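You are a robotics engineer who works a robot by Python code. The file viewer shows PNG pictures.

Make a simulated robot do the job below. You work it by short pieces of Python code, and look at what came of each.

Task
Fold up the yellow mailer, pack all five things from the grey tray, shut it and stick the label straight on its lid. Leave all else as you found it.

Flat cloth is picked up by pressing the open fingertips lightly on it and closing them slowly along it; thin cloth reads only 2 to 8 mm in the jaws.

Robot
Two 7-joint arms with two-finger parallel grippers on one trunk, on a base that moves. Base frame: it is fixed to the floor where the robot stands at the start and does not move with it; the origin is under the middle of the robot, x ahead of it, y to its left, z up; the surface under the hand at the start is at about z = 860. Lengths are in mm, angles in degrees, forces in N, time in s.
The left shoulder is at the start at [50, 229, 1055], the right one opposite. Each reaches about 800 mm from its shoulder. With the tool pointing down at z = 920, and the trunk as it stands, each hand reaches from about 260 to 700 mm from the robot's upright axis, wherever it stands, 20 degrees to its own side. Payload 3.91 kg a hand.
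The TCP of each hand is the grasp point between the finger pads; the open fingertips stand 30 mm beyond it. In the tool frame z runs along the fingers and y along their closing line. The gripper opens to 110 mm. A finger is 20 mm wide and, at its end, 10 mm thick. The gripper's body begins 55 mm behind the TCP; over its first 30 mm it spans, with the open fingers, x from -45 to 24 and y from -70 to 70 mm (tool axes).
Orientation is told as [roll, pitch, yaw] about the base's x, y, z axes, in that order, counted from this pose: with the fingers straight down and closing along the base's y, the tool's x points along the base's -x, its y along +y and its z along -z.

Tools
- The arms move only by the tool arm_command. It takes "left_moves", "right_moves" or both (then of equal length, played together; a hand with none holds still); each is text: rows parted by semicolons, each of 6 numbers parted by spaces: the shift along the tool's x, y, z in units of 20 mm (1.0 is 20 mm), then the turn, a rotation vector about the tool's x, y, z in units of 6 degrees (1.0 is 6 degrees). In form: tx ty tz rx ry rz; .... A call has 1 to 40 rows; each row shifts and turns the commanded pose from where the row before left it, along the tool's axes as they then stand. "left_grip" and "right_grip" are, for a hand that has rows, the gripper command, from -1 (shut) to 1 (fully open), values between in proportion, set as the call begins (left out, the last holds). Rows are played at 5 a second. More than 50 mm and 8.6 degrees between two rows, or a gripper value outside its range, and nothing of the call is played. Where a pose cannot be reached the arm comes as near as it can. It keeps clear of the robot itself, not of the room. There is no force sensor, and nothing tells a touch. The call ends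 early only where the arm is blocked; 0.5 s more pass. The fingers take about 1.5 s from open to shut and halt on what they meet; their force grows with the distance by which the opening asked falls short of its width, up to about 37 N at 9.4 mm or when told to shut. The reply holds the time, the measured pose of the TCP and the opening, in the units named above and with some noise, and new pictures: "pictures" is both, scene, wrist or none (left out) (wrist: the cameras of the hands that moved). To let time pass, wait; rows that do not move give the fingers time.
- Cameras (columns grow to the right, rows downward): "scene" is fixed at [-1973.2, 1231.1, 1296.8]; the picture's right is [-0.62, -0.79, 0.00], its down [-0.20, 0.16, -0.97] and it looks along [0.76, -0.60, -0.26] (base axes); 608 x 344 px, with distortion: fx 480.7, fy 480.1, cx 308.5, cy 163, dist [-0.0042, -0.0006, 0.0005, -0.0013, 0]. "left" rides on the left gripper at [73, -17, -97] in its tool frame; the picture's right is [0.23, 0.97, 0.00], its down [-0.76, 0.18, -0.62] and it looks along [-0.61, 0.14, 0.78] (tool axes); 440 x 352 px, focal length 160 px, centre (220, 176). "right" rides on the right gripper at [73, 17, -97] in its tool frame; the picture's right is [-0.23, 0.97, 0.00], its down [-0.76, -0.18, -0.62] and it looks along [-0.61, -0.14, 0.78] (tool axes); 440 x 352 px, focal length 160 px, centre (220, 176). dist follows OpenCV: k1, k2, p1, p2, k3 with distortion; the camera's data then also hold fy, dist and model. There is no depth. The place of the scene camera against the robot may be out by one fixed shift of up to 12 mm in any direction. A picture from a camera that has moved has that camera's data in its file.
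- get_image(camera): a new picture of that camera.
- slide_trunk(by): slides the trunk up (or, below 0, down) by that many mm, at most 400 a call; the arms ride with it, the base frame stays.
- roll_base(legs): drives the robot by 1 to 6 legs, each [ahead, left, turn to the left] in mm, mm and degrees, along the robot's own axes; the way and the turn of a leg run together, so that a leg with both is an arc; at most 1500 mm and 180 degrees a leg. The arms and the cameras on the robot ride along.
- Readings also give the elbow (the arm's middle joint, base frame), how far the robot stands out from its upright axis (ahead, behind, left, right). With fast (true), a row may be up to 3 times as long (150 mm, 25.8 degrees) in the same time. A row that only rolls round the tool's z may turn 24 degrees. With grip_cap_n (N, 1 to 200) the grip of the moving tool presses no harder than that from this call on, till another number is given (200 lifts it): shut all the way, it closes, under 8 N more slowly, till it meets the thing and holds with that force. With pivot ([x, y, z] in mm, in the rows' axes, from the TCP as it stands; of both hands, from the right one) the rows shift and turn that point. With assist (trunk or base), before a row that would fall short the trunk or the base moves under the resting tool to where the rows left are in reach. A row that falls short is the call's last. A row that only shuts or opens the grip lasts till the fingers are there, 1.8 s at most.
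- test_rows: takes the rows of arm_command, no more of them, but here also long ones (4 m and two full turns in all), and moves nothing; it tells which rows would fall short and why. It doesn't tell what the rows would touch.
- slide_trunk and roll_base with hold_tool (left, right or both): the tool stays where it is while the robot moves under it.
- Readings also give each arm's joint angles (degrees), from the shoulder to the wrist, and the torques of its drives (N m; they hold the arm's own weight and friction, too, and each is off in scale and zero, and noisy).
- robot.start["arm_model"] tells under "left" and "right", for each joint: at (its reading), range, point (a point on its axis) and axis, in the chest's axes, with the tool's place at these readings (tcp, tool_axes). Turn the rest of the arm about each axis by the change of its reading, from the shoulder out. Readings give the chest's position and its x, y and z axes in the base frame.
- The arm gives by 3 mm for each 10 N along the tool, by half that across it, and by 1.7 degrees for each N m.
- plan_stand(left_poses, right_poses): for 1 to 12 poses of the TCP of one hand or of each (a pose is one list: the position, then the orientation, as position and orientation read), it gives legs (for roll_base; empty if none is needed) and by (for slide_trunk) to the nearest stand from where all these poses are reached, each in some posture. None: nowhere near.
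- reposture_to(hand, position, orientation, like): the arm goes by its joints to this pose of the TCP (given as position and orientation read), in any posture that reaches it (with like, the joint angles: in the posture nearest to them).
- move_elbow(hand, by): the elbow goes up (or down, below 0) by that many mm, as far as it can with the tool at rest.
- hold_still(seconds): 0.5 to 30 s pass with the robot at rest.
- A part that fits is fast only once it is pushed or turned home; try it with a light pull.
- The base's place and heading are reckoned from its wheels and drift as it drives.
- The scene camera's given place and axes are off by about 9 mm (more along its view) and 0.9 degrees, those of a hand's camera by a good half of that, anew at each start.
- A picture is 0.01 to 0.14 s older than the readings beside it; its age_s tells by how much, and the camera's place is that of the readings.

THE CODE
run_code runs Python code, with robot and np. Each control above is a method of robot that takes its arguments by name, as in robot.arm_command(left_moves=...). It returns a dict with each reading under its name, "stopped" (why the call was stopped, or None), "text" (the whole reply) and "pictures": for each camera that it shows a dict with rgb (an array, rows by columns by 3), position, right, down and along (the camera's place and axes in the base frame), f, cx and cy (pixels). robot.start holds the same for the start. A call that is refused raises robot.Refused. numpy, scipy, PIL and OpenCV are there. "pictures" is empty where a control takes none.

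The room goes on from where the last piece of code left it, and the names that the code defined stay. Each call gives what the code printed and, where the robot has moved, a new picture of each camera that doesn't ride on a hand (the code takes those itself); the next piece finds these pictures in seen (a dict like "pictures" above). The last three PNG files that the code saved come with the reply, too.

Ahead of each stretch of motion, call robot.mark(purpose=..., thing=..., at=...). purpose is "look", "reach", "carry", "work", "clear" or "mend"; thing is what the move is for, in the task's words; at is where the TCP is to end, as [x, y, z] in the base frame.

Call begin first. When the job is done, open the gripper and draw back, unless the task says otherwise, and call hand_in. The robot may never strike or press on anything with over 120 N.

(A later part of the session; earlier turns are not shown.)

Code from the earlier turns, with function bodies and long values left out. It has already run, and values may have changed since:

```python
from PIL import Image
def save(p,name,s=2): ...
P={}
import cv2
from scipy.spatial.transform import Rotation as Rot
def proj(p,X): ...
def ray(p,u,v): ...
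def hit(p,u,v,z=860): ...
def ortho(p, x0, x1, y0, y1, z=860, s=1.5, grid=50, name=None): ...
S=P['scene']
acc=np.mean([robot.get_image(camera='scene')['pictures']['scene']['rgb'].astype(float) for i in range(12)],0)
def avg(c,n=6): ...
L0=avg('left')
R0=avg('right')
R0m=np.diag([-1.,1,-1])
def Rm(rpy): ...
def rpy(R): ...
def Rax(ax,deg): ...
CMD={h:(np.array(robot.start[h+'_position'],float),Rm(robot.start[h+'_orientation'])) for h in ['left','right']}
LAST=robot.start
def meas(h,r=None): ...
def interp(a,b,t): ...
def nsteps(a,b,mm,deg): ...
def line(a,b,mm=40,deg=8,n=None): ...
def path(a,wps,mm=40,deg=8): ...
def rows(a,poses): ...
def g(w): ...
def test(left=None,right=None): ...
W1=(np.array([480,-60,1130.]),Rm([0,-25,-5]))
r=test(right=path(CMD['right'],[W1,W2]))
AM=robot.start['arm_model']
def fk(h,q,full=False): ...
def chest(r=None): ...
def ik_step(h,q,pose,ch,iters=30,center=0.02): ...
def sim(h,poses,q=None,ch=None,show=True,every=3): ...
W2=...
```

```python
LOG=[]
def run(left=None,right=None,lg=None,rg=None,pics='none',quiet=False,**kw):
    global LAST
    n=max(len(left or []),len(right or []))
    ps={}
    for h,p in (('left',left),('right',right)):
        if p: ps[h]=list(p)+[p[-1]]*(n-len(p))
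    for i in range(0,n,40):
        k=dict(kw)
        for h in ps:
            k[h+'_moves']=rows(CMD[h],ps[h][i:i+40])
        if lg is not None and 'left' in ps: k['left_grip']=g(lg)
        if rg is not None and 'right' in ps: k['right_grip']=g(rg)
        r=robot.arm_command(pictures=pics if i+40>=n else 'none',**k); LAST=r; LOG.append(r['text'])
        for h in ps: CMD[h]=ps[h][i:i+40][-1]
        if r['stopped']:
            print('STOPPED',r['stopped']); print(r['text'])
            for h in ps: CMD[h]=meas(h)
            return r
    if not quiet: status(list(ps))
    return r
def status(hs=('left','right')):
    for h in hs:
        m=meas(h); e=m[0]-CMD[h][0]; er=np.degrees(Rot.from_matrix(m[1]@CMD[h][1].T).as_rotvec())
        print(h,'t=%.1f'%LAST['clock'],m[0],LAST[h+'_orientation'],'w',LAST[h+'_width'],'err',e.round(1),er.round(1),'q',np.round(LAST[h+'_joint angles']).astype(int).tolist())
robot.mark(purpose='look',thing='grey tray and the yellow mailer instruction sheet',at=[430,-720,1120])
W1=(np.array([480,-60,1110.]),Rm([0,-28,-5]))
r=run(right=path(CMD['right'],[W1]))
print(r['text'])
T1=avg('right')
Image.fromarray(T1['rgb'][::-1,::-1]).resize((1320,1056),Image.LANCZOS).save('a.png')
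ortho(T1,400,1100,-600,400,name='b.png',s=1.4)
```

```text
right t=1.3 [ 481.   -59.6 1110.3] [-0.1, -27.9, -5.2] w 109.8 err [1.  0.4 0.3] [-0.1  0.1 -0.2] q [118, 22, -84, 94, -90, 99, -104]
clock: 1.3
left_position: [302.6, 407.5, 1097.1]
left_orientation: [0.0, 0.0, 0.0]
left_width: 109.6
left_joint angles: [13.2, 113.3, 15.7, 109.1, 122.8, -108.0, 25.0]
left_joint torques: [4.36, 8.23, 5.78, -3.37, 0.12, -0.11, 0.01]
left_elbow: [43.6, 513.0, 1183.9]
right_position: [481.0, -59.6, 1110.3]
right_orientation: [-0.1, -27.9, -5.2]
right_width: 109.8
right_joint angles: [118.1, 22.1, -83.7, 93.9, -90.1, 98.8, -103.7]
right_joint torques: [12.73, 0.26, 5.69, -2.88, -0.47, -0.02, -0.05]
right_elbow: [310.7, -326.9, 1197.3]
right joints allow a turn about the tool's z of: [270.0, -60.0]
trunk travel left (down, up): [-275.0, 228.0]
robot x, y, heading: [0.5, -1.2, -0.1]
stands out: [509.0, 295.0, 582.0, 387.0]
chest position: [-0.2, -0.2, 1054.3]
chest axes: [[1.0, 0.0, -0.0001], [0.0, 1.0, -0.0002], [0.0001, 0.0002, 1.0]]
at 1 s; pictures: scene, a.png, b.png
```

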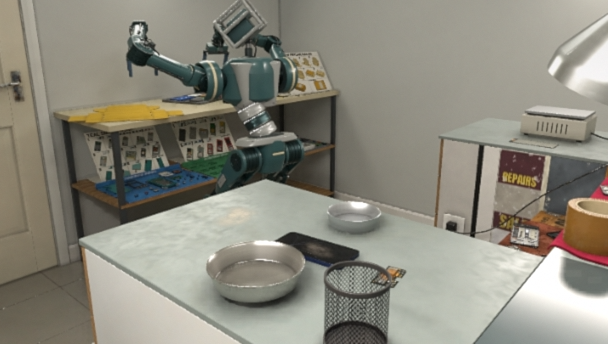

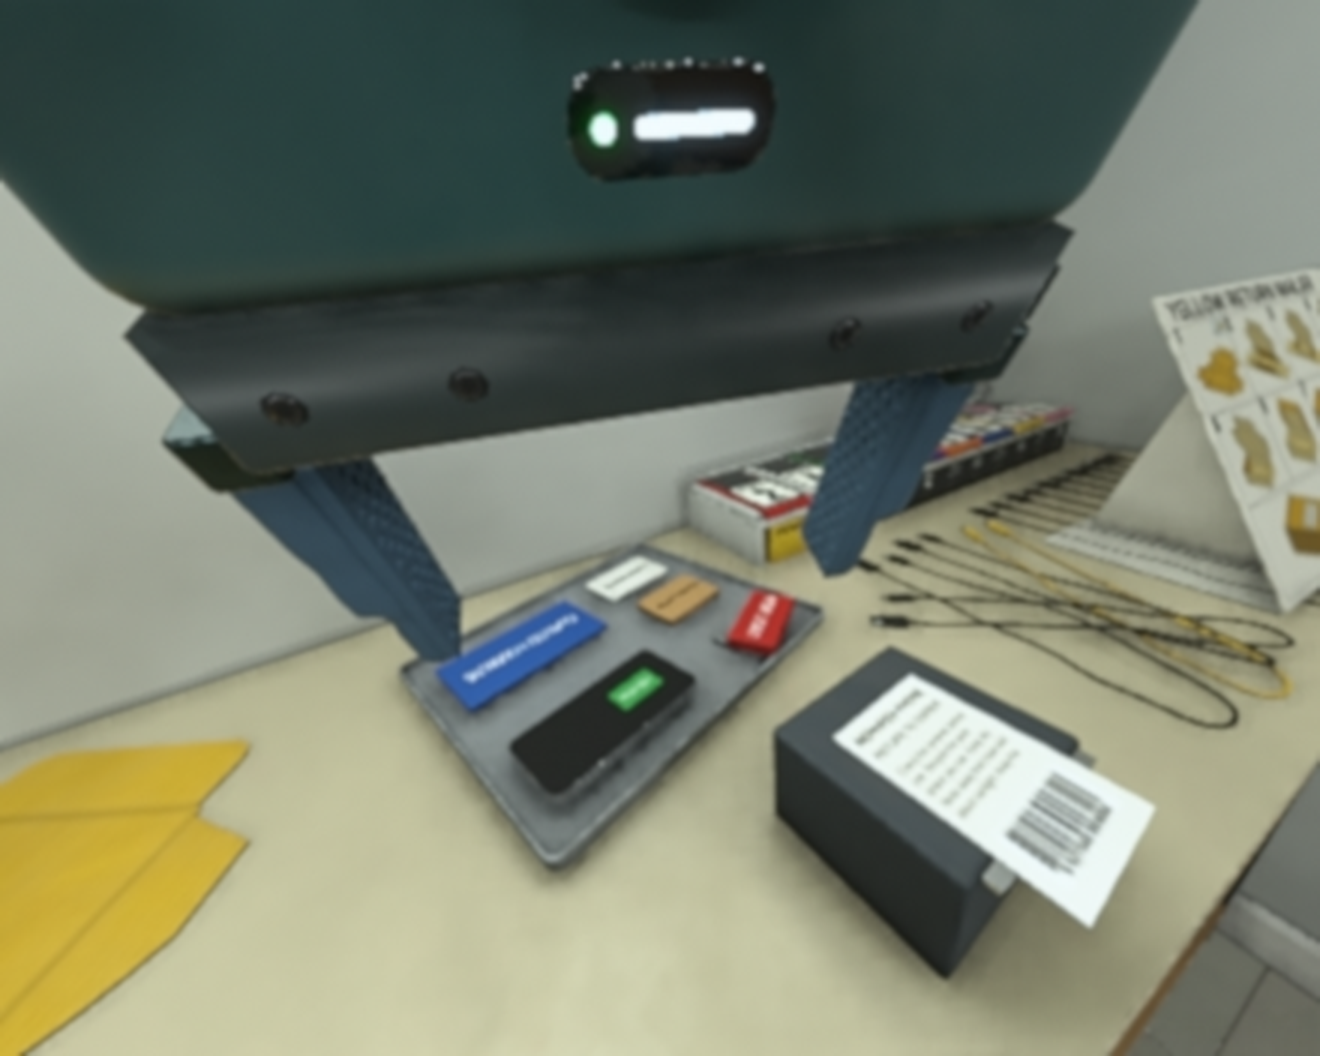

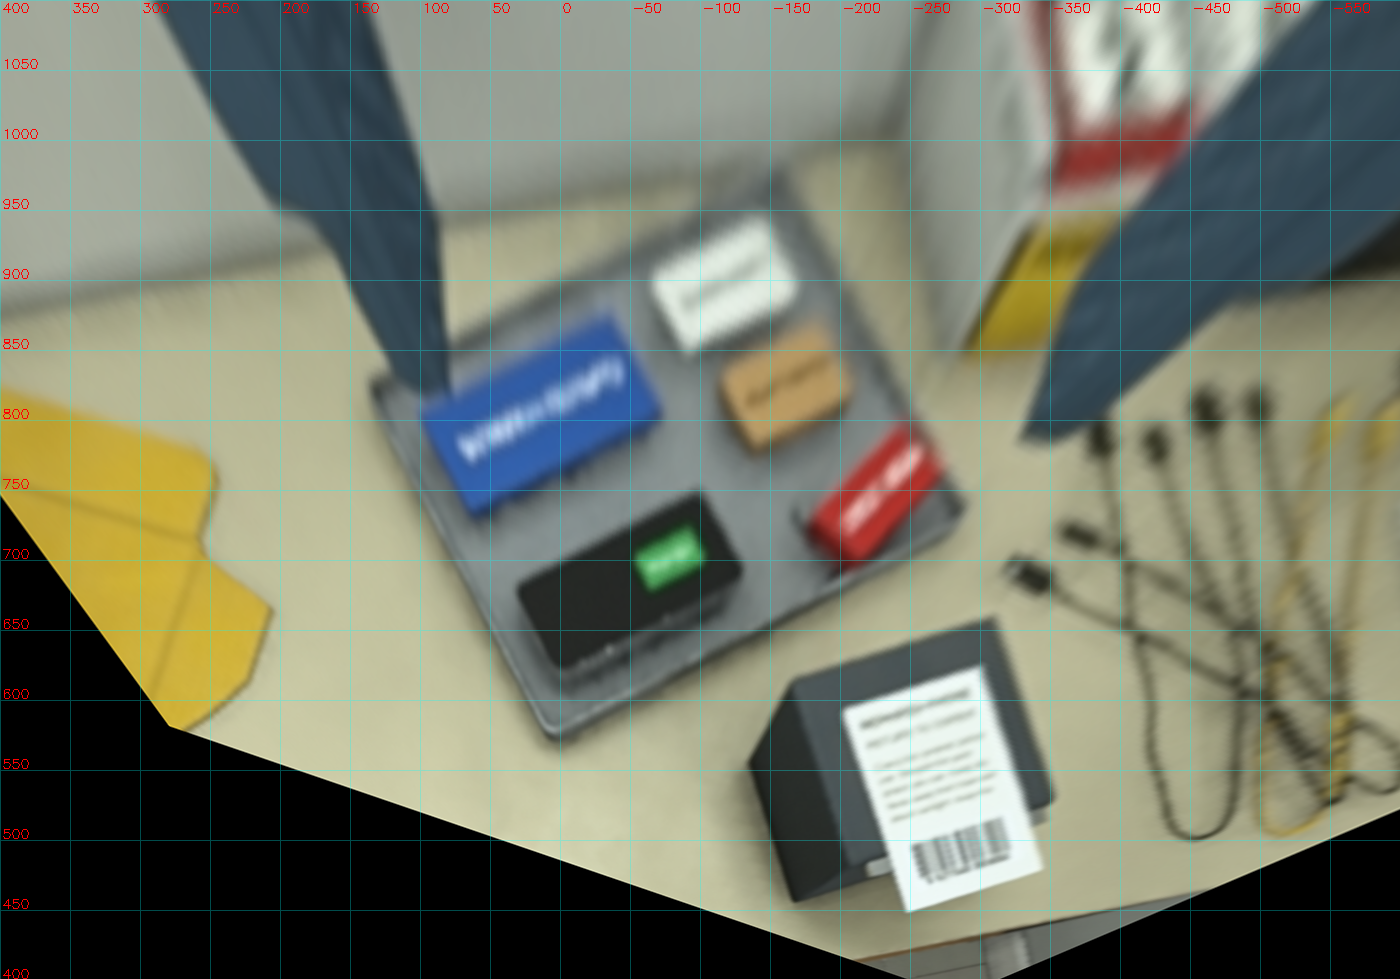

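```python
def fl(u,v,s=3): return (440-u/s-0.5,352-v/s-0.5)
def tri(obs):
    A=np.zeros((3,3));b=np.zeros(3)
    for p,u,v in obs:
        d=ray(p,u,v); M=np.eye(3)-np.outer(d,d); A+=M; b+=M@p['position']
    X=np.linalg.solve(A,b)
    return X,[np.round(proj(p,X)[0]-[u,v],1).tolist() for p,u,v in obs]
print(hit(T1,*fl(1290,612)), hit(T1,*fl(1050,540)))
print(tri([(T1,*fl(1155,300)),(S,274.5,53.5)]))
for z in [1080,1110,1140]: print(hit(T1,*fl(1155,300),z))
# label corners
print(tri([(T1,*fl(1093,925)),(R0,207/3-.5,523/3-.5)]))
print(tri([(T1,*fl(1154,808)),(R0,129/3-.5,580/3-.5)]))
```

```text
[ 558.85945672 -644.45233836  860.        ] [ 742.40174833 -609.04412476  860.        ]
(array([ 690.08108756, -582.30520998, 1147.54946449]), [[-3.3, 10.2], [-0.1, 3.7]])
[ 1070.43640562 -1238.97358857  1080.        ]
[ 810.65858715 -789.50451094 1110.        ]
[ 550.88076868 -340.03543331 1140.        ]
(array([ 432.01692166, -202.33470274,  925.64015429]), [[-0.3, -0.2], [0.2, 0.1]])
(array([ 454.93040017, -273.79640964,  926.7640086 ]), [[-0.5, -0.3], [0.3, 0.2]])
at 1 s; pictures: none, as the robot has not moved
```

```python
CAMT={'left':(np.array([73,-17,-97.]),np.array([0.2276,0.9738,0]),np.array([-0.7628,0.1782,-0.6215]),np.array([-0.6052,0.1415,0.7834])),
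      'right':(np.array([73,17,-97.]),np.array([-0.2276,0.9738,0]),np.array([-0.7628,-0.1782,-0.6215]),np.array([-0.6052,-0.1415,0.7834]))}
def camat(h,pose):
    c=CAMT[h]; return dict(position=pose[0]+pose[1]@c[0],right=pose[1]@c[1],down=pose[1]@c[2],along=pose[1]@c[3],f=160.1,cx=220,cy=176)
sh=np.array([[559,-644,860],[680,-615,1140],[640,-1040,860],[760,-1015,1140]])
for pos,o in [([470,-760,1100],[0,-50,-35]),([480,-780,1090],[0,-55,-30]),([470,-790,1080],[0,-55,-25])]:
    W2=(np.array(pos,float),Rm(o)); c=camat('right',W2); print(c['position'].round(),proj(c,sh)[0].round().tolist()); test(right=path(CMD['right'],[W2]))
```

```text
[ 380. -677. 1106.] [[358.0, -182.0], [451.0, 173.0], [175.0, 101.0], [227.0, 192.0]]
every row is in reach
[ 383. -705. 1086.] [[416.0, -278.0], [449.0, 174.0], [160.0, 87.0], [218.0, 187.0]]
right hand would fall short: row 18, 19 (row 18: joint 7 at its end (1 is at the shoulder); short by 17.0 mm and 1.0 degrees; another posture of the arm reaches the last pose; with assist the robot looks for a place from which the rows are in reach)
[ 367. -723. 1076.] [[410.0, -196.0], [428.0, 180.0], [155.0, 91.0], [213.0, 191.0]]
right hand would fall short: row 17, 18, 19 (row 17: joint 1, 3, 7 at its end (1 is at the shoulder); short by 21.0 mm and 1.0 degrees; another posture of the arm reaches the last pose; with assist the robot looks for a place from which the rows are in reach)
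at 1 s; pictures: scene
```

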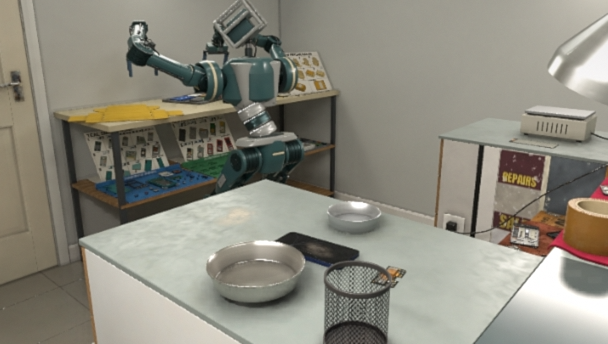

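```python
rng=np.random.default_rng(0)
best=[]
q0=np.array(LAST['right_joint angles'])
for i in range(40000):
    pos=rng.uniform([380,-820,1020],[520,-600,1200]); o=rng.uniform([-45,-65,-60],[15,-20,10])
    c=camat('right',(pos,Rm(o))); uv,z=proj(c,sh)
    if (z<50).any() or uv[:,0].min()<10 or uv[:,0].max()>430 or uv[:,1].min()<3 or uv[:,1].max()>185: continue
    a=cv2.contourArea(uv[[0,1,3,2]].astype(np.float32))
    m=np.zeros((352,440),np.uint8); cv2.fillPoly(m,[uv[[0,1,3,2]].astype(np.int32)],1)
    ob=np.zeros_like(m); cv2.fillPoly(ob,[np.array([[286,131],[300,131],[385,200],[315,200]]),np.array([[160,160],[173,172],[155,226],[115,226]])],1)
    best.append((a-6*(m&ob).sum(),pos,o,a))
best.sort(key=lambda x:-x[0])
n=0
for b in best[:150]:
    ps=path(CMD['right'],[(b[1],Rm(b[2]))],mm=150,deg=25)
    q=q0
    for p in ps: q,ep,er=ik_step('right',q,p,chest(),14)
    if ep<1 and er<1 and abs(q[6])<166:
        print(round(b[0]),round(b[3]),b[1].round(),b[2].round(),q.round()); n+=1
        if n>5: break
```

```text
15207 15207 [ 385. -620. 1070.] [-19. -63.  -4.] [  93.  113.  -74.  111. -112.   49. -160.]
15135 15135 [ 390. -607. 1086.] [-23. -61.  -0.] [ 101.  109.  -75.  112. -115.   59. -161.]
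14733 15045 [ 436. -602. 1093.] [ -3. -57. -23.] [ 120.   97.  -89.  102. -115.   70. -153.]
14586 14586 [ 409. -604. 1112.] [-18. -55.  -9.] [ 122.   98.  -86.  105. -118.   77. -160.]
14027 14027 [ 398. -622. 1075.] [ -2. -57. -27.] [ 117.  105.  -87.  107. -117.   69. -152.]
13902 13902 [ 400. -608. 1115.] [  4. -57. -30.] [ 123.  100.  -85.  104. -112.   76. -153.]
at 1 s; pictures: none, as the robot has not moved
```

```python
W2=(np.array([445,-630,1095.]),Rm([-3,-55,-22]))
c=camat('right',W2); print(proj(c,sh)[0].round().tolist())
ps=path(CMD['right'],[W2],mm=46); r=test(right=ps)
if 'every row' in r['text']:
    robot.mark(purpose='look',thing='instruction sheet of the yellow mailer',at=W2[0].tolist())
    run(right=ps)
    T2=avg('right',16)
    Image.fromarray(T2['rgb'][::-1,::-1]).resize((1320,1056),Image.LANCZOS).save('a.png')
```

```text
[[228.0, -8.0], [293.0, 182.0], [130.0, 106.0], [180.0, 188.0]]
every row is in reach
right t=4.5 [ 446.8 -629.3 1094.4] [-3.1, -54.9, -21.8] w 109.8 err [ 1.8  0.7 -0.6] [-0.   0.1  0.1] q [111, 94, -82, 94, -112, 69, -159]
at 5 s; pictures: scene, a.png
```

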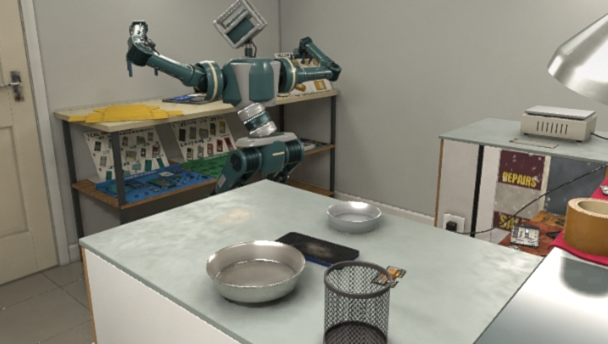

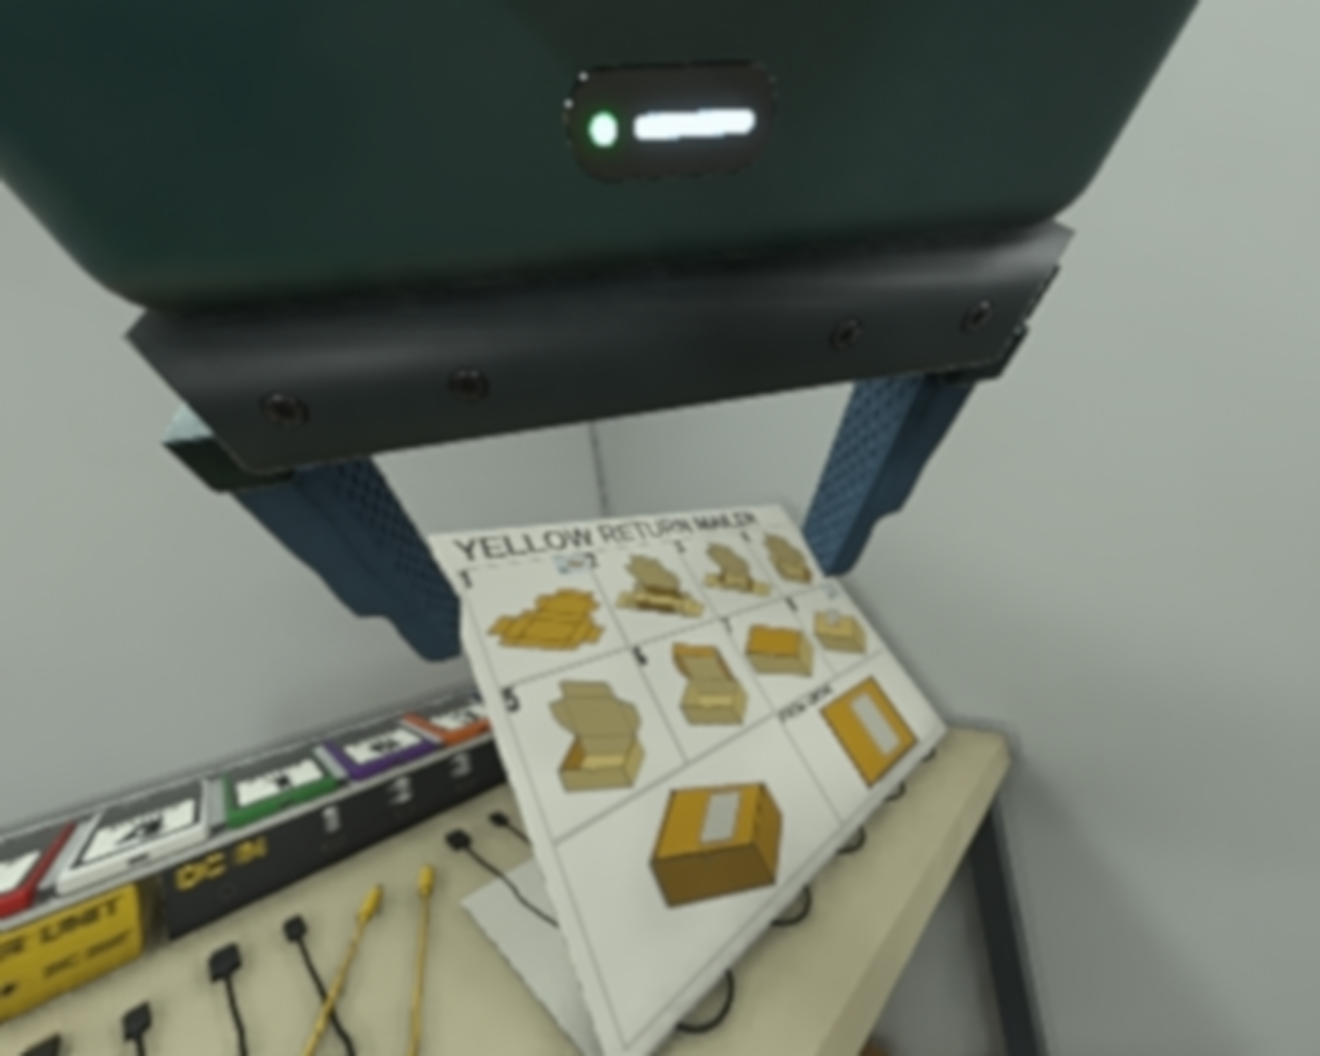

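```python
src=np.float32([fl(428,535),fl(784,503),fl(953,736),fl(620,1068)])
dst=np.float32([[40,40],[1560,40],[1560,1140],[40,1140]])
H=cv2.getPerspectiveTransform(src,dst)
im=T2['rgb'].astype(np.float32)
def sharpen(im,s=1.0,it=12):
    est=im.copy()+1
    for i in range(it):
        b=cv2.GaussianBlur(est,(0,0),s); est=est*cv2.GaussianBlur((im+1)/b,(0,0),s)
    return np.clip(est,0,255)
w=cv2.warpPerspective(sharpen(im,0.9,20),H,(1600,1180),flags=cv2.INTER_LANCZOS4)
Image.fromarray(np.clip(w*1.2,0,255).astype(np.uint8)).save('a.png')
```

```text
at 5 s; pictures: a.png
```

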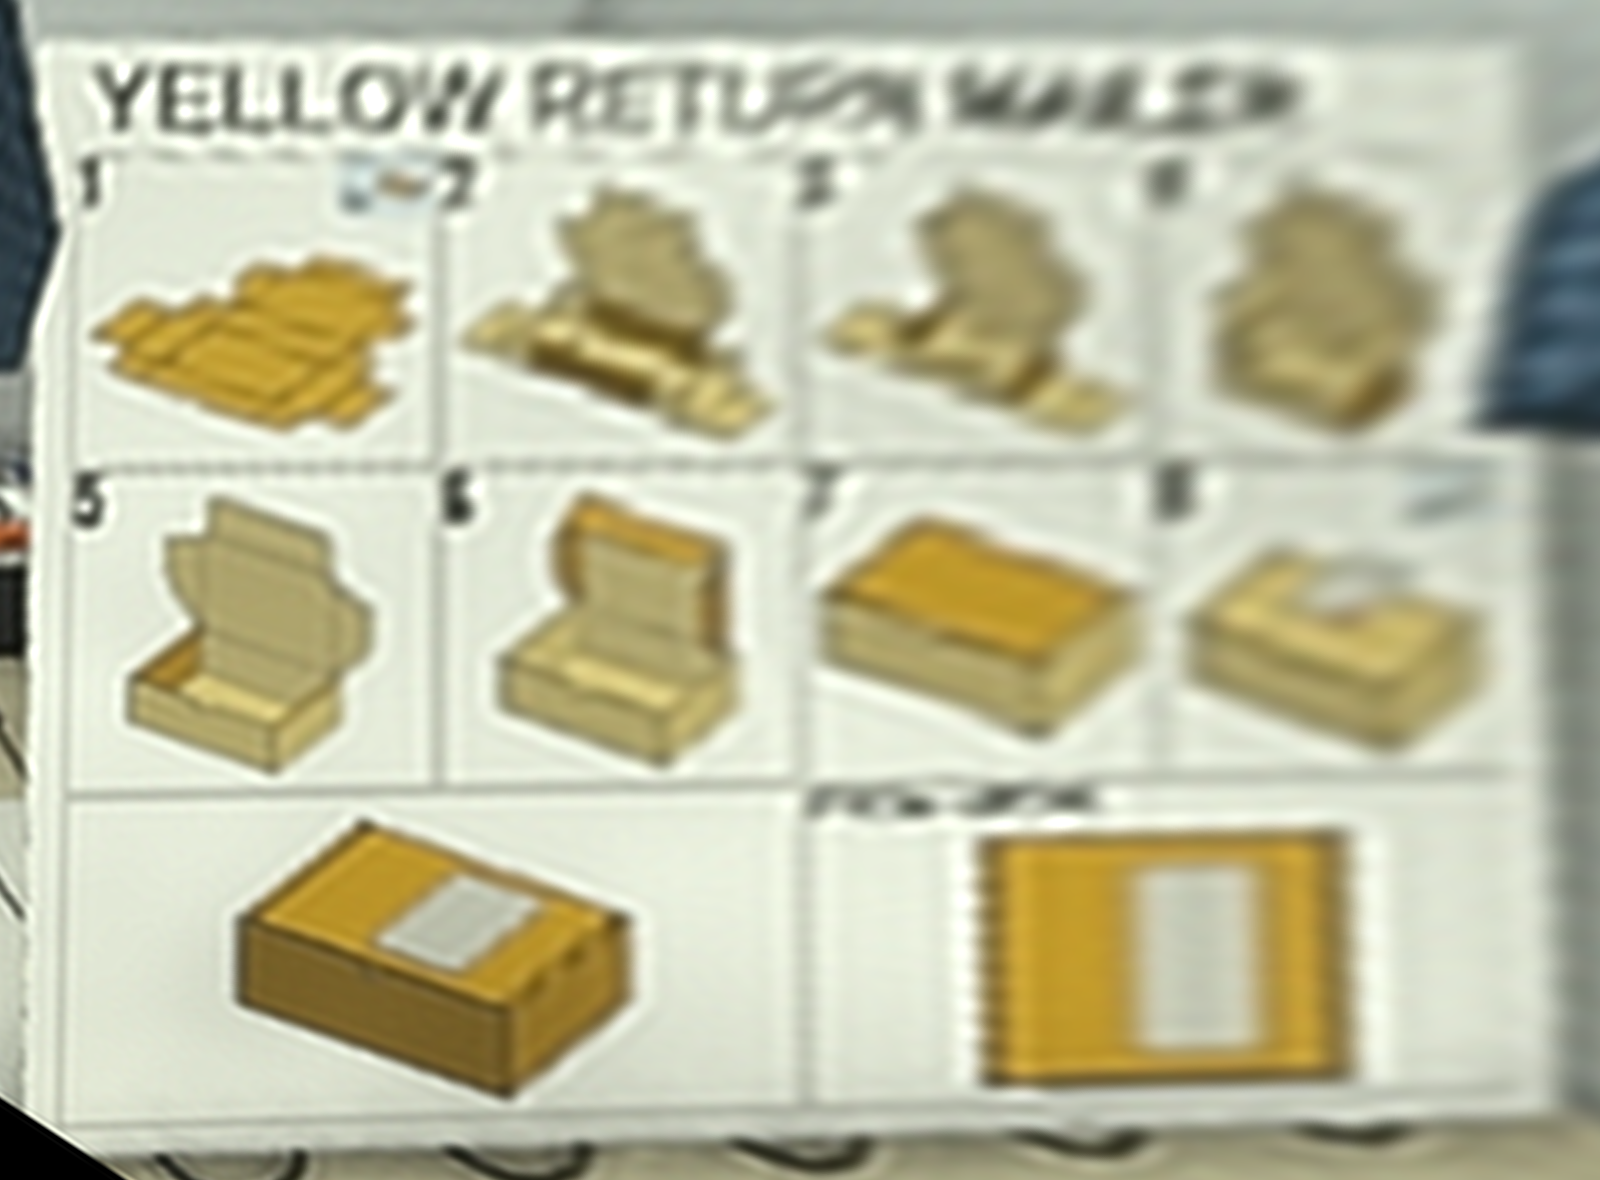

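```python
sh2=sharpen(im,0.8,30).astype(np.uint8)[::-1,::-1]
Image.fromarray(sh2[170:225,150:245]).resize((95*14,55*14),Image.LANCZOS).save('a.png')
Image.fromarray(sh2[195:310,205:315]).resize((110*10,115*10),Image.LANCZOS).save('b.png')
```

```text
at 5 s; pictures: a.png, b.png
```

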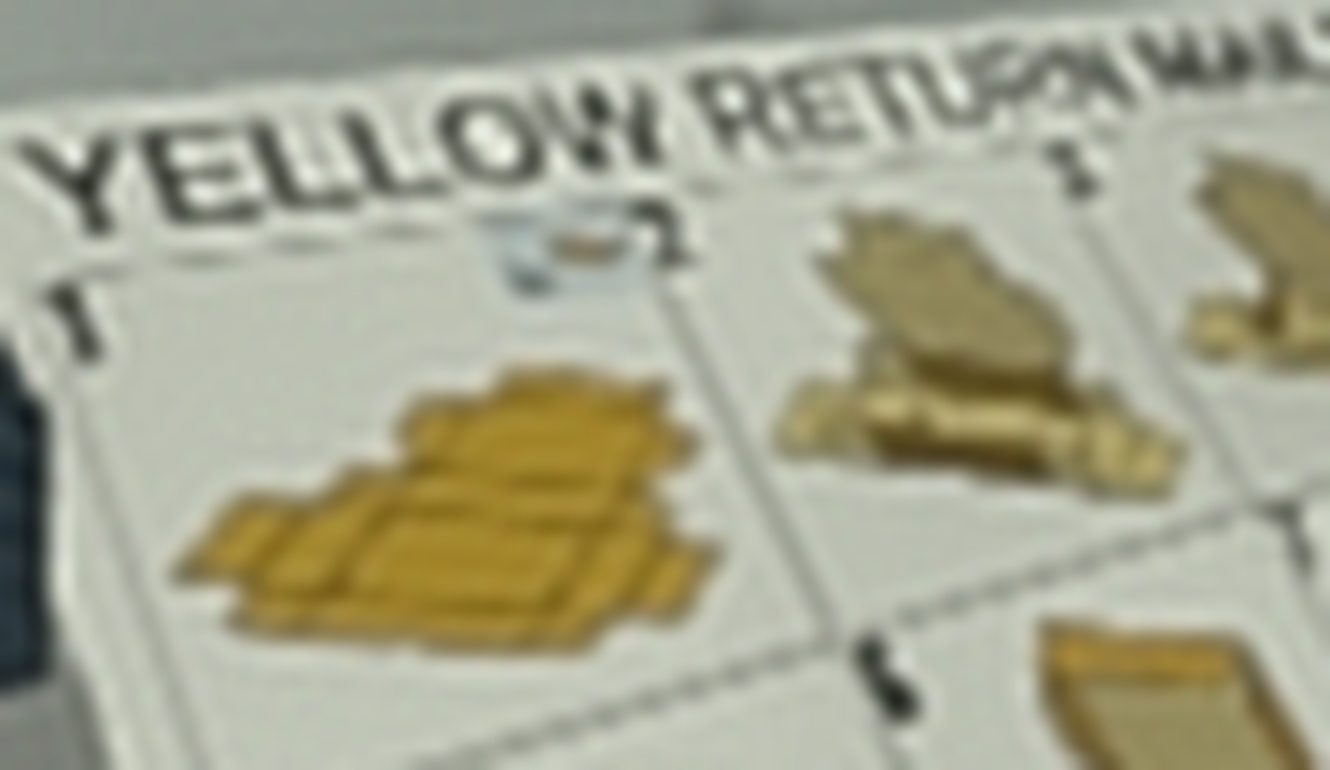

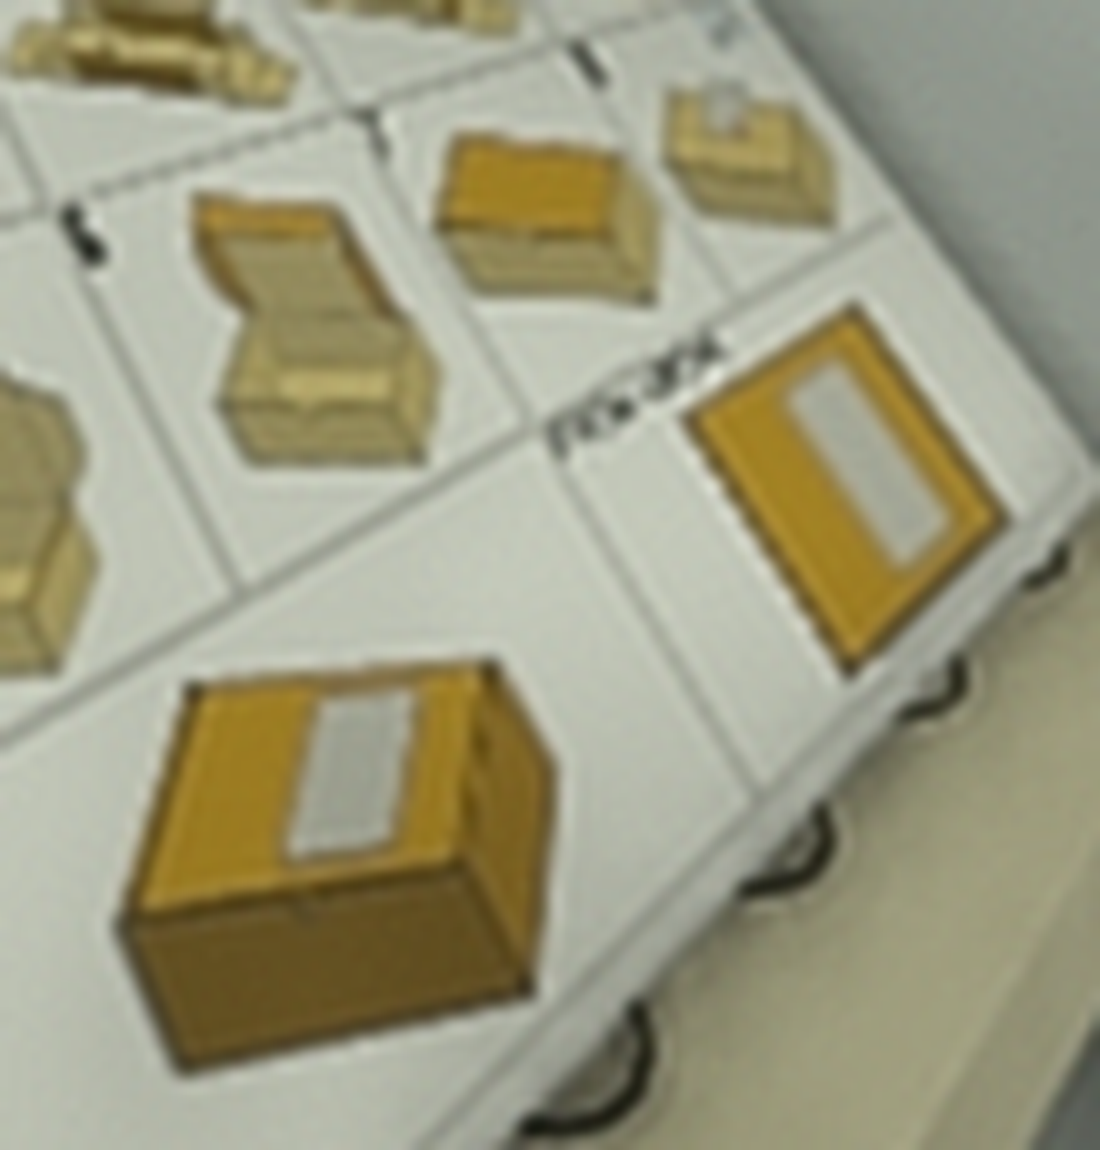

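```python
def orthoF(p,O,th,a0,a1,b0,b1,z=860,s=2.5,grid=20,name=None,lab=2):
    # frame: a = depth axis at heading th, b = to the left; image up=+a, left=+b
    ea=np.array([np.cos(np.radians(th)),np.sin(np.radians(th)),0]); eb=np.array([-ea[1],ea[0],0])
    A=a1-np.arange(int((a1-a0)*s))/s; B=b1-np.arange(int((b1-b0)*s))/s
    AA,BB=np.meshgrid(A,B,indexing='ij')
    X=np.array([O[0],O[1],z])+AA[...,None]*ea+BB[...,None]*eb
    uv,zz=proj(p,X); uv[zz<=1]=-100
    im=np.ascontiguousarray(cv2.remap(p['rgb'],uv[...,0].astype(np.float32),uv[...,1].astype(np.float32),cv2.INTER_CUBIC))
    if grid:
        ov=im.copy()
        for x in range(int(np.ceil(a0/grid))*grid,int(a1)+1,grid):
            r=int(round((a1-x)*s)); cv2.line(ov,(0,r),(im.shape[1],r),(0,120,255),1)
        for y in range(int(np.ceil(b0/grid))*grid,int(b1)+1,grid):
            c=int(round((b1-y)*s)); cv2.line(ov,(c,0),(c,im.shape[0]),(0,120,255),1)
        im=cv2.addWeighted(im,0.78,ov,0.22,0)
        for x in range(int(np.ceil(a0/grid))*grid,int(a1)+1,grid):
            cv2.putText(im,str(x),(2,int(round((a1-x)*s))-2),0,0.42,(255,0,0),1)
        for y in range(int(np.ceil(b0/grid))*grid,int(b1)+1,grid):
            cv2.putText(im,str(y),(int(round((b1-y)*s))+2,12),0,0.42,(255,0,0),1)
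    if name: Image.fromarray(im).save(name)
    return im
orthoF(L0,(463,446),-18.7,-170,220,-290,290,z=862,s=2.8,name='a.png')
orthoF(R0,(463,446),-18.7,-120,400,-290,150,z=862,s=2.4,name='b.png')
orthoF(T1,(463,446),-18.7,100,400,-250,150,z=862,s=2.4,name='c.png');
```

```text
at 5 s; pictures: a.png, b.png, c.png
```

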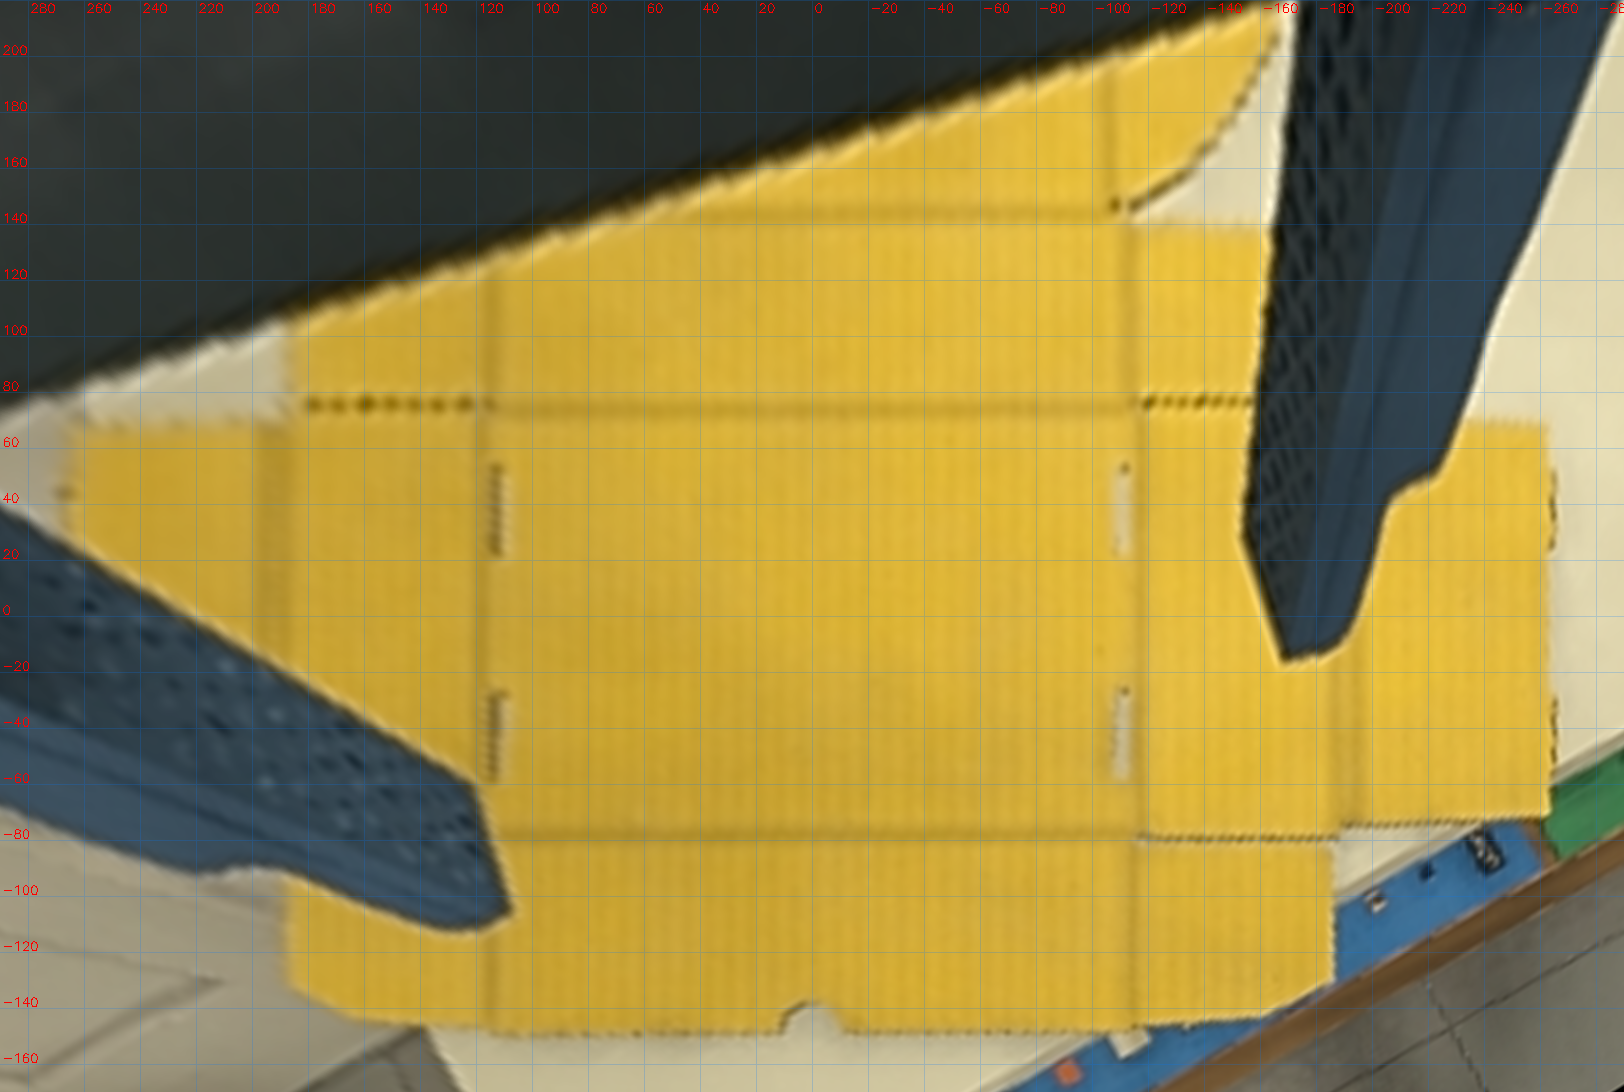

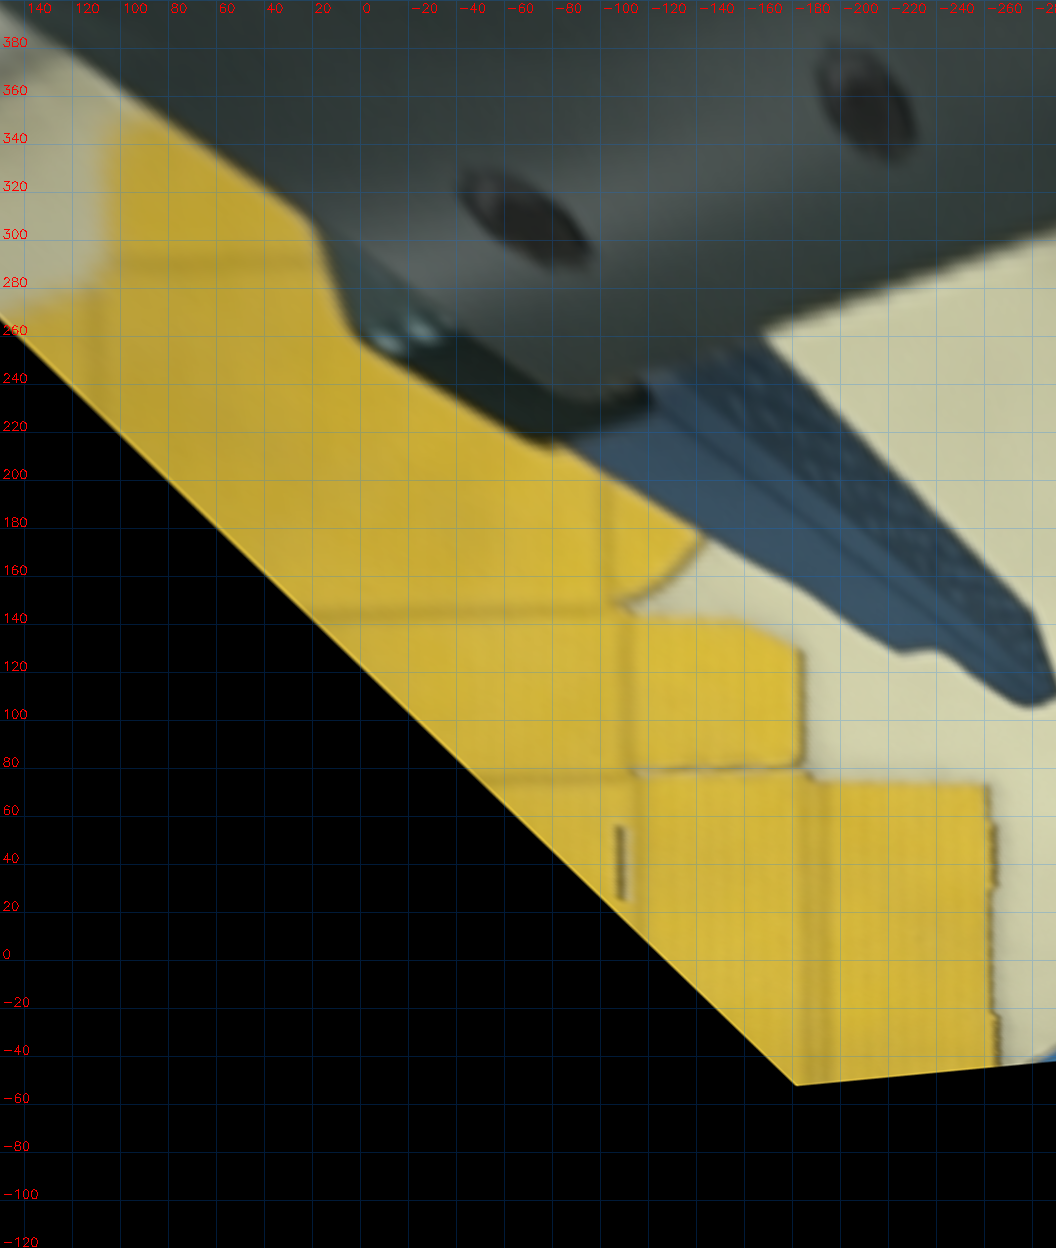

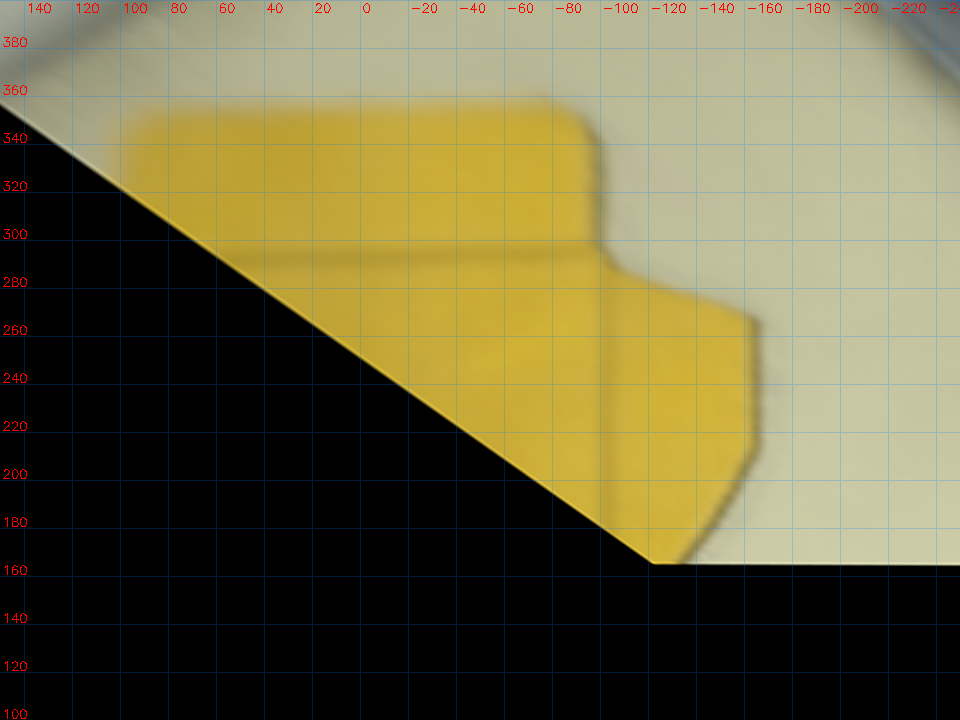

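```python
def Rz(d): return Rax([0,0,1],d)
HB=11.2
def uv2xy(u,v,z=0): return Rz(HB)@np.array([u,v,z],float)
def xy2uv(p): return Rz(-HB)@np.asarray(p,float)
ZT=860.
BOX=dict(O=np.array([461.4,447.6,ZT]),th=-18.7)
def B(a,b,z=0,box=None):
    box=box or BOX; return box['O']+Rz(box['th'])@np.array([a,b,z],float)
def toB(p,box=None):
    box=box or BOX; return Rz(-box['th'])@(np.asarray(p,float)-box['O'])
def tip(a,b,z,o=(0,0,0),off=(0,0,30),box=None):
    box=box or BOX
    R=Rz(box['th'])@Rm(o); return (B(a,b,z,box)-R@np.array(off,float),R)
print(xy2uv(BOX['O']))
def stand(u,v,dz,h=HB): return (uv2xy(u,v,1054.3+dz),Rz(h))
box2=dict(O=uv2xy(490,350,ZT),th=HB)
tests={'left':[('fw0',tip(-156,50,0)),('fw1',tip(-60,50,45,(-15,0,0))),('hold',tip(0,70,2,(-15,0,0),box=box2)),('hold35',tip(0,70,2,(-15,-30,0),box=box2)),('side0',tip(0,275,0,box=box2)),('side1',tip(0,100,140,box=box2)),('side2',tip(0,110,25,box=box2)),('ear',tip(85,170,40,(-45,-20,0),box=box2)),('y90',tip(0,60,2,(0,0,-90),box=box2)),('wing',tip(230,175,0,box=box2))],
 'right':[('hold',tip(20,-80,2,(15,0,0))),('hold35',tip(0,-70,2,(15,-30,0),box=box2)),('side0',tip(0,-275,0,box=box2)),('side1',tip(0,-100,140,box=box2)),('side2',tip(0,-110,25,box=box2)),('ear',tip(85,-170,40,(45,-20,0),box=box2)),('y90',tip(0,-60,2,(0,0,90),box=box2)),('tuck',tip(300,-70,0,(0,0,90),box=box2))]}
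for dz in [0,130,200]:
    ch=stand(40,350,dz); print('dz',dz)
    for h in tests:
        q0=np.array(robot.start[h+'_joint angles'])
        for n,p in tests[h]:
            q,ep,er=ik_step(h,q0,p,ch,iters=50); print('  ',h,n,q.round(),round(ep,1),round(er,1))
```

```text
[539.55200428 349.45579788 860.        ]
dz 0
   left fw0 [-61. 146.  62. 116. 107. -70.  43.] 0.4 0.1
   left fw1 [-65. 146.  68.  88. 125. -75.  22.] 46.6 6.6
   left hold [-65. 146.  63. 103. 115. -60.  60.] 17.5 2.6
   left hold35 [-60. 146.  56. 126.  66. -48.  99.] 0.0 0.0
   left side0 [-48. 134.  38. 105. 114. -66.  41.] 0.0 0.0
   left side1 [-64. 146.  85.  93. 113. -97.  64.] 34.1 5.3
   left side2 [-65. 146.  69. 101. 109. -78.  65.] 24.7 3.9
   left ear [-62. 127.  48.  95. 153. -39.  -4.] 0.0 0.0
   left y90 [-65. 146.  68.  99. 108. -74. -20.] 79.9 12.0
   left wing [-65. 146.  55.  42. 125. -78.  22.] 228.1 25.6
   right hold [ 92.  36. -89. 103. -90.  77. -83.] 0.0 0.0
   right hold35 [  90.   42.  -91.  126. -120.   71.  -95.] 0.0 0.0
   right side0 [ 101.   58. -100.  105.  -84.   88. -133.] 0.0 0.0
   right side1 [ 124.   27. -105.   92.  -61.   91. -119.] 0.0 0.0
   right side2 [ 106.   32. -101.  101.  -77.   85. -113.] 0.0 0.0
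   right ear [  50.   45.  -33.   95.  -87.   78. -155.] 0.0 0.0
   right y90 [  89.   24.  -84.   97.  -90.   96. -171.] 0.3 26.5
   right tuck [  92.  -11.  -88.    3.  -90.   90. -171.] 100.3 85.1
dz 130
   left fw0 [-65. 146.  47. 114.  94. -52.  50.] 63.4 9.7
   left fw1 [-65. 146.  52.  91. 126. -54.  17.] 98.4 13.0
   left hold [-65. 146.  46. 101. 111. -38.  60.] 95.2 12.3
   left hold35 [-65. 146.  42. 122.  34. -42. 124.] 91.8 11.7
   left side0 [-62. 142.  28. 102. 109. -45.  44.] 0.0 0.0
   left side1 [-65. 146.  67. 101. 108. -76.  66.] 38.1 5.9
   left side2 [-65. 146.  51. 102. 103. -57.  67.] 82.1 11.8
   left ear [-65. 131.  43.  92. 163. -28. -26.] 98.1 13.1
   left y90 [-65. 146.  53. 100. 101. -55. -16.] 141.8 19.5
   left wing [-65. 146.  43.  48. 133. -61.  21.] 275.7 30.1
   right hold [  74.   35.  -89.   99. -106.   69.  -85.] 0.0 0.0
   right hold35 [  75.   40. -102.  120. -142.   61.  -90.] 0.0 0.0
   right side0 [  79.   56.  -95.  102.  -99.   78. -133.] 0.0 0.0
   right side1 [ 103.   31. -101.  100.  -79.   85. -112.] 0.0 0.0
   right side2 [  85.   32.  -98.   99.  -96.   80. -112.] 0.0 0.0
   right ear [  37.   44.  -36.   89.  -90.   66. -169.] 0.0 0.0
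   right y90 [  91.   21. -111.   94.  -90.   70. -171.] 0.3 26.4
   right tuck [  80.  -11.  -91.    4.  -89.   80. -171.] 112.2 85.0
dz 200
   left fw0 [-65. 146.  40. 111.  86. -42.  55.] 125.4 17.3
   left fw1 [-65. 146.  45.  90. 127. -44.  14.] 148.3 18.5
   left hold [-65. 146.  40.  99. 108. -28.  61.] 157.9 19.1
   left hold35 [-65. 146.  35. 119.  18. -42. 139.] 170.7 20.3
   left side0 [-65. 146.  23.  96. 110. -34.  44.] 51.6 6.3
   left side1 [-65. 146.  57. 102. 105. -64.  67.] 65.0 9.7
   left side2 [-65. 146.  44. 100.  99. -47.  70.] 135.5 18.0
   left ear [-65. 131.  45.  91. 163. -22. -34.] 190.7 24.1
   left y90 [-65. 146.  46.  99.  96. -46. -12.] 194.2 25.1
   left wing [-65. 146.  37.  50. 137. -52.  20.] 319.3 33.9
   right hold [  67.   33.  -91.   93. -112.   63.  -87.] 0.0 0.0
   right hold35 [  65.   38. -103.  112. -151.   56.  -89.] 0.0 0.0
   right side0 [  71.   53.  -96.   96. -104.   70. -134.] 0.0 0.0
   right side1 [  92.   31.  -99.  100.  -89.   82. -111.] 0.0 0.0
   right side2 [  76.   30.  -98.   95. -104.   76. -113.] 0.0 0.0
   right ear [  33.   40.  -37.   81.  -90.   62. -171.] 0.1 6.8
   right y90 [  89.   16. -121.   88.  -90.   59. -171.] 0.4 26.7
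   right tuck [  74.  -11.  -93.    3.  -89.   74. -171.] 129.2 85.4
at 5 s; pictures: none, as the robot has not moved
```

```python
def ik_all(h,pose,ch,n=40,seed=0):
    rng=np.random.default_rng(seed); lo,hi=np.array(AM[h]['range']).T; out=[]
    for i in range(n):
        q,ep,er=ik_step(h,rng.uniform(lo*0.8,hi*0.8),pose,ch,iters=80,center=0.04)
        if ep<0.5 and er<0.3 and not any(np.abs(q-o).max()<25 for o in out): out.append(q)
    return out
ch=stand(40,350,130)
for h,p in (('left',tip(0,110,25,box=box2)),('right',tip(0,-110,25,box=box2))):
    for q in ik_all(h,p,ch,30):
        pts=fk(h,q,True)[2]; print(h,q.round(),'elbow',pts[3].round())
print(fk('left',np.zeros(7),True)); print(fk('right',np.zeros(7),True))
```

```text
left [  86.   32. -100.   99.  -95.   79. -112.] elbow [323. 376. -20.]
left [ 84.  32. -96.  99.  83. -81.  68.] elbow [321. 377. -32.]
right [  86.   32. -100.   99.  -95.   79. -112.] elbow [ 323. -376.  -21.]
right [ 84.  32. -96.  99.  83. -81.  68.] elbow [ 321. -377.  -32.]
(array([  50.23492034,  228.92388452, -799.93916021]), array([[-9.99999998e-01,  1.35467786e-05,  6.51349357e-05],
       [ 1.35472624e-05,  1.00000000e+00,  7.42734439e-06],
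       [-6.51348347e-05,  7.42822678e-06, -1.00000000e+00]]), array([[  50.        ,  164.6       ,    0.        ],
       [  50.        ,  229.        ,    0.        ],
       [  50.01141934,  229.03449249,  -93.01896946],
       [  70.0946936 ,  229.02030509, -309.99613852],
       [  50.13087593,  228.95474184, -405.95082411],
       [  50.22022056,  228.94095805, -609.93916159],
       [  50.22612731,  228.93638183, -664.93916108]]), array([[ 0.00000000e+00, -1.00000000e+00,  0.00000000e+00],
       [ 9.99999991e-01,  0.00000000e+00,  1.34159156e-04],
       [-1.46099758e-04,  1.08673166e-07,  9.99999989e-01],
       [-2.53963903e-05, -9.99999999e-01,  2.79647953e-05],
       [-2.04744017e-04, -4.46787185e-05,  9.99999978e-01],
       [-2.83847392e-07, -1.00000000e+00, -1.67975012e-05],
       [-6.51349353e-05, -7.42734436e-06,  9.99999998e-01]]))
(array([  49.84960968, -229.02412819, -800.00263556]), array([[-1.00000094e+00, -2.27084098e-04, -1.29560584e-04],
       [-2.27081486e-04,  1.00000082e+00, -1.97414881e-05],
       [ 1.29565173e-04, -2.03620808e-05, -1.00000012e+00]]), array([[  50.        , -164.6       ,    0.        ],
       [  50.        , -229.        ,    0.        ],
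       [  50.03416325, -229.0423044 ,  -93.03218284],
       [  70.07050339, -229.04153199, -309.96176835],
       [  49.9951674 , -229.01055705, -405.92035278],
       [  49.95443707, -229.09165125, -610.00261993],
       [  49.93460027, -229.02136001, -665.00266234]]), array([[ 0.00000000e+00, -1.00000000e+00,  0.00000000e+00],
       [-1.00000000e+00,  0.00000000e+00,  1.38226238e-05],
       [-1.29626410e-05, -3.93075457e-05, -9.99999999e-01],
       [ 1.12387218e-04, -9.99999994e-01,  1.04155018e-05],
       [-3.11527492e-05,  8.01065476e-06, -9.99999999e-01],
       [ 2.18355921e-04, -9.99999976e-01,  1.19628104e-05],
       [-1.29560568e-04, -1.97414856e-05, -9.99999991e-01]]))
at 5 s; pictures: none, as the robot has not moved
```

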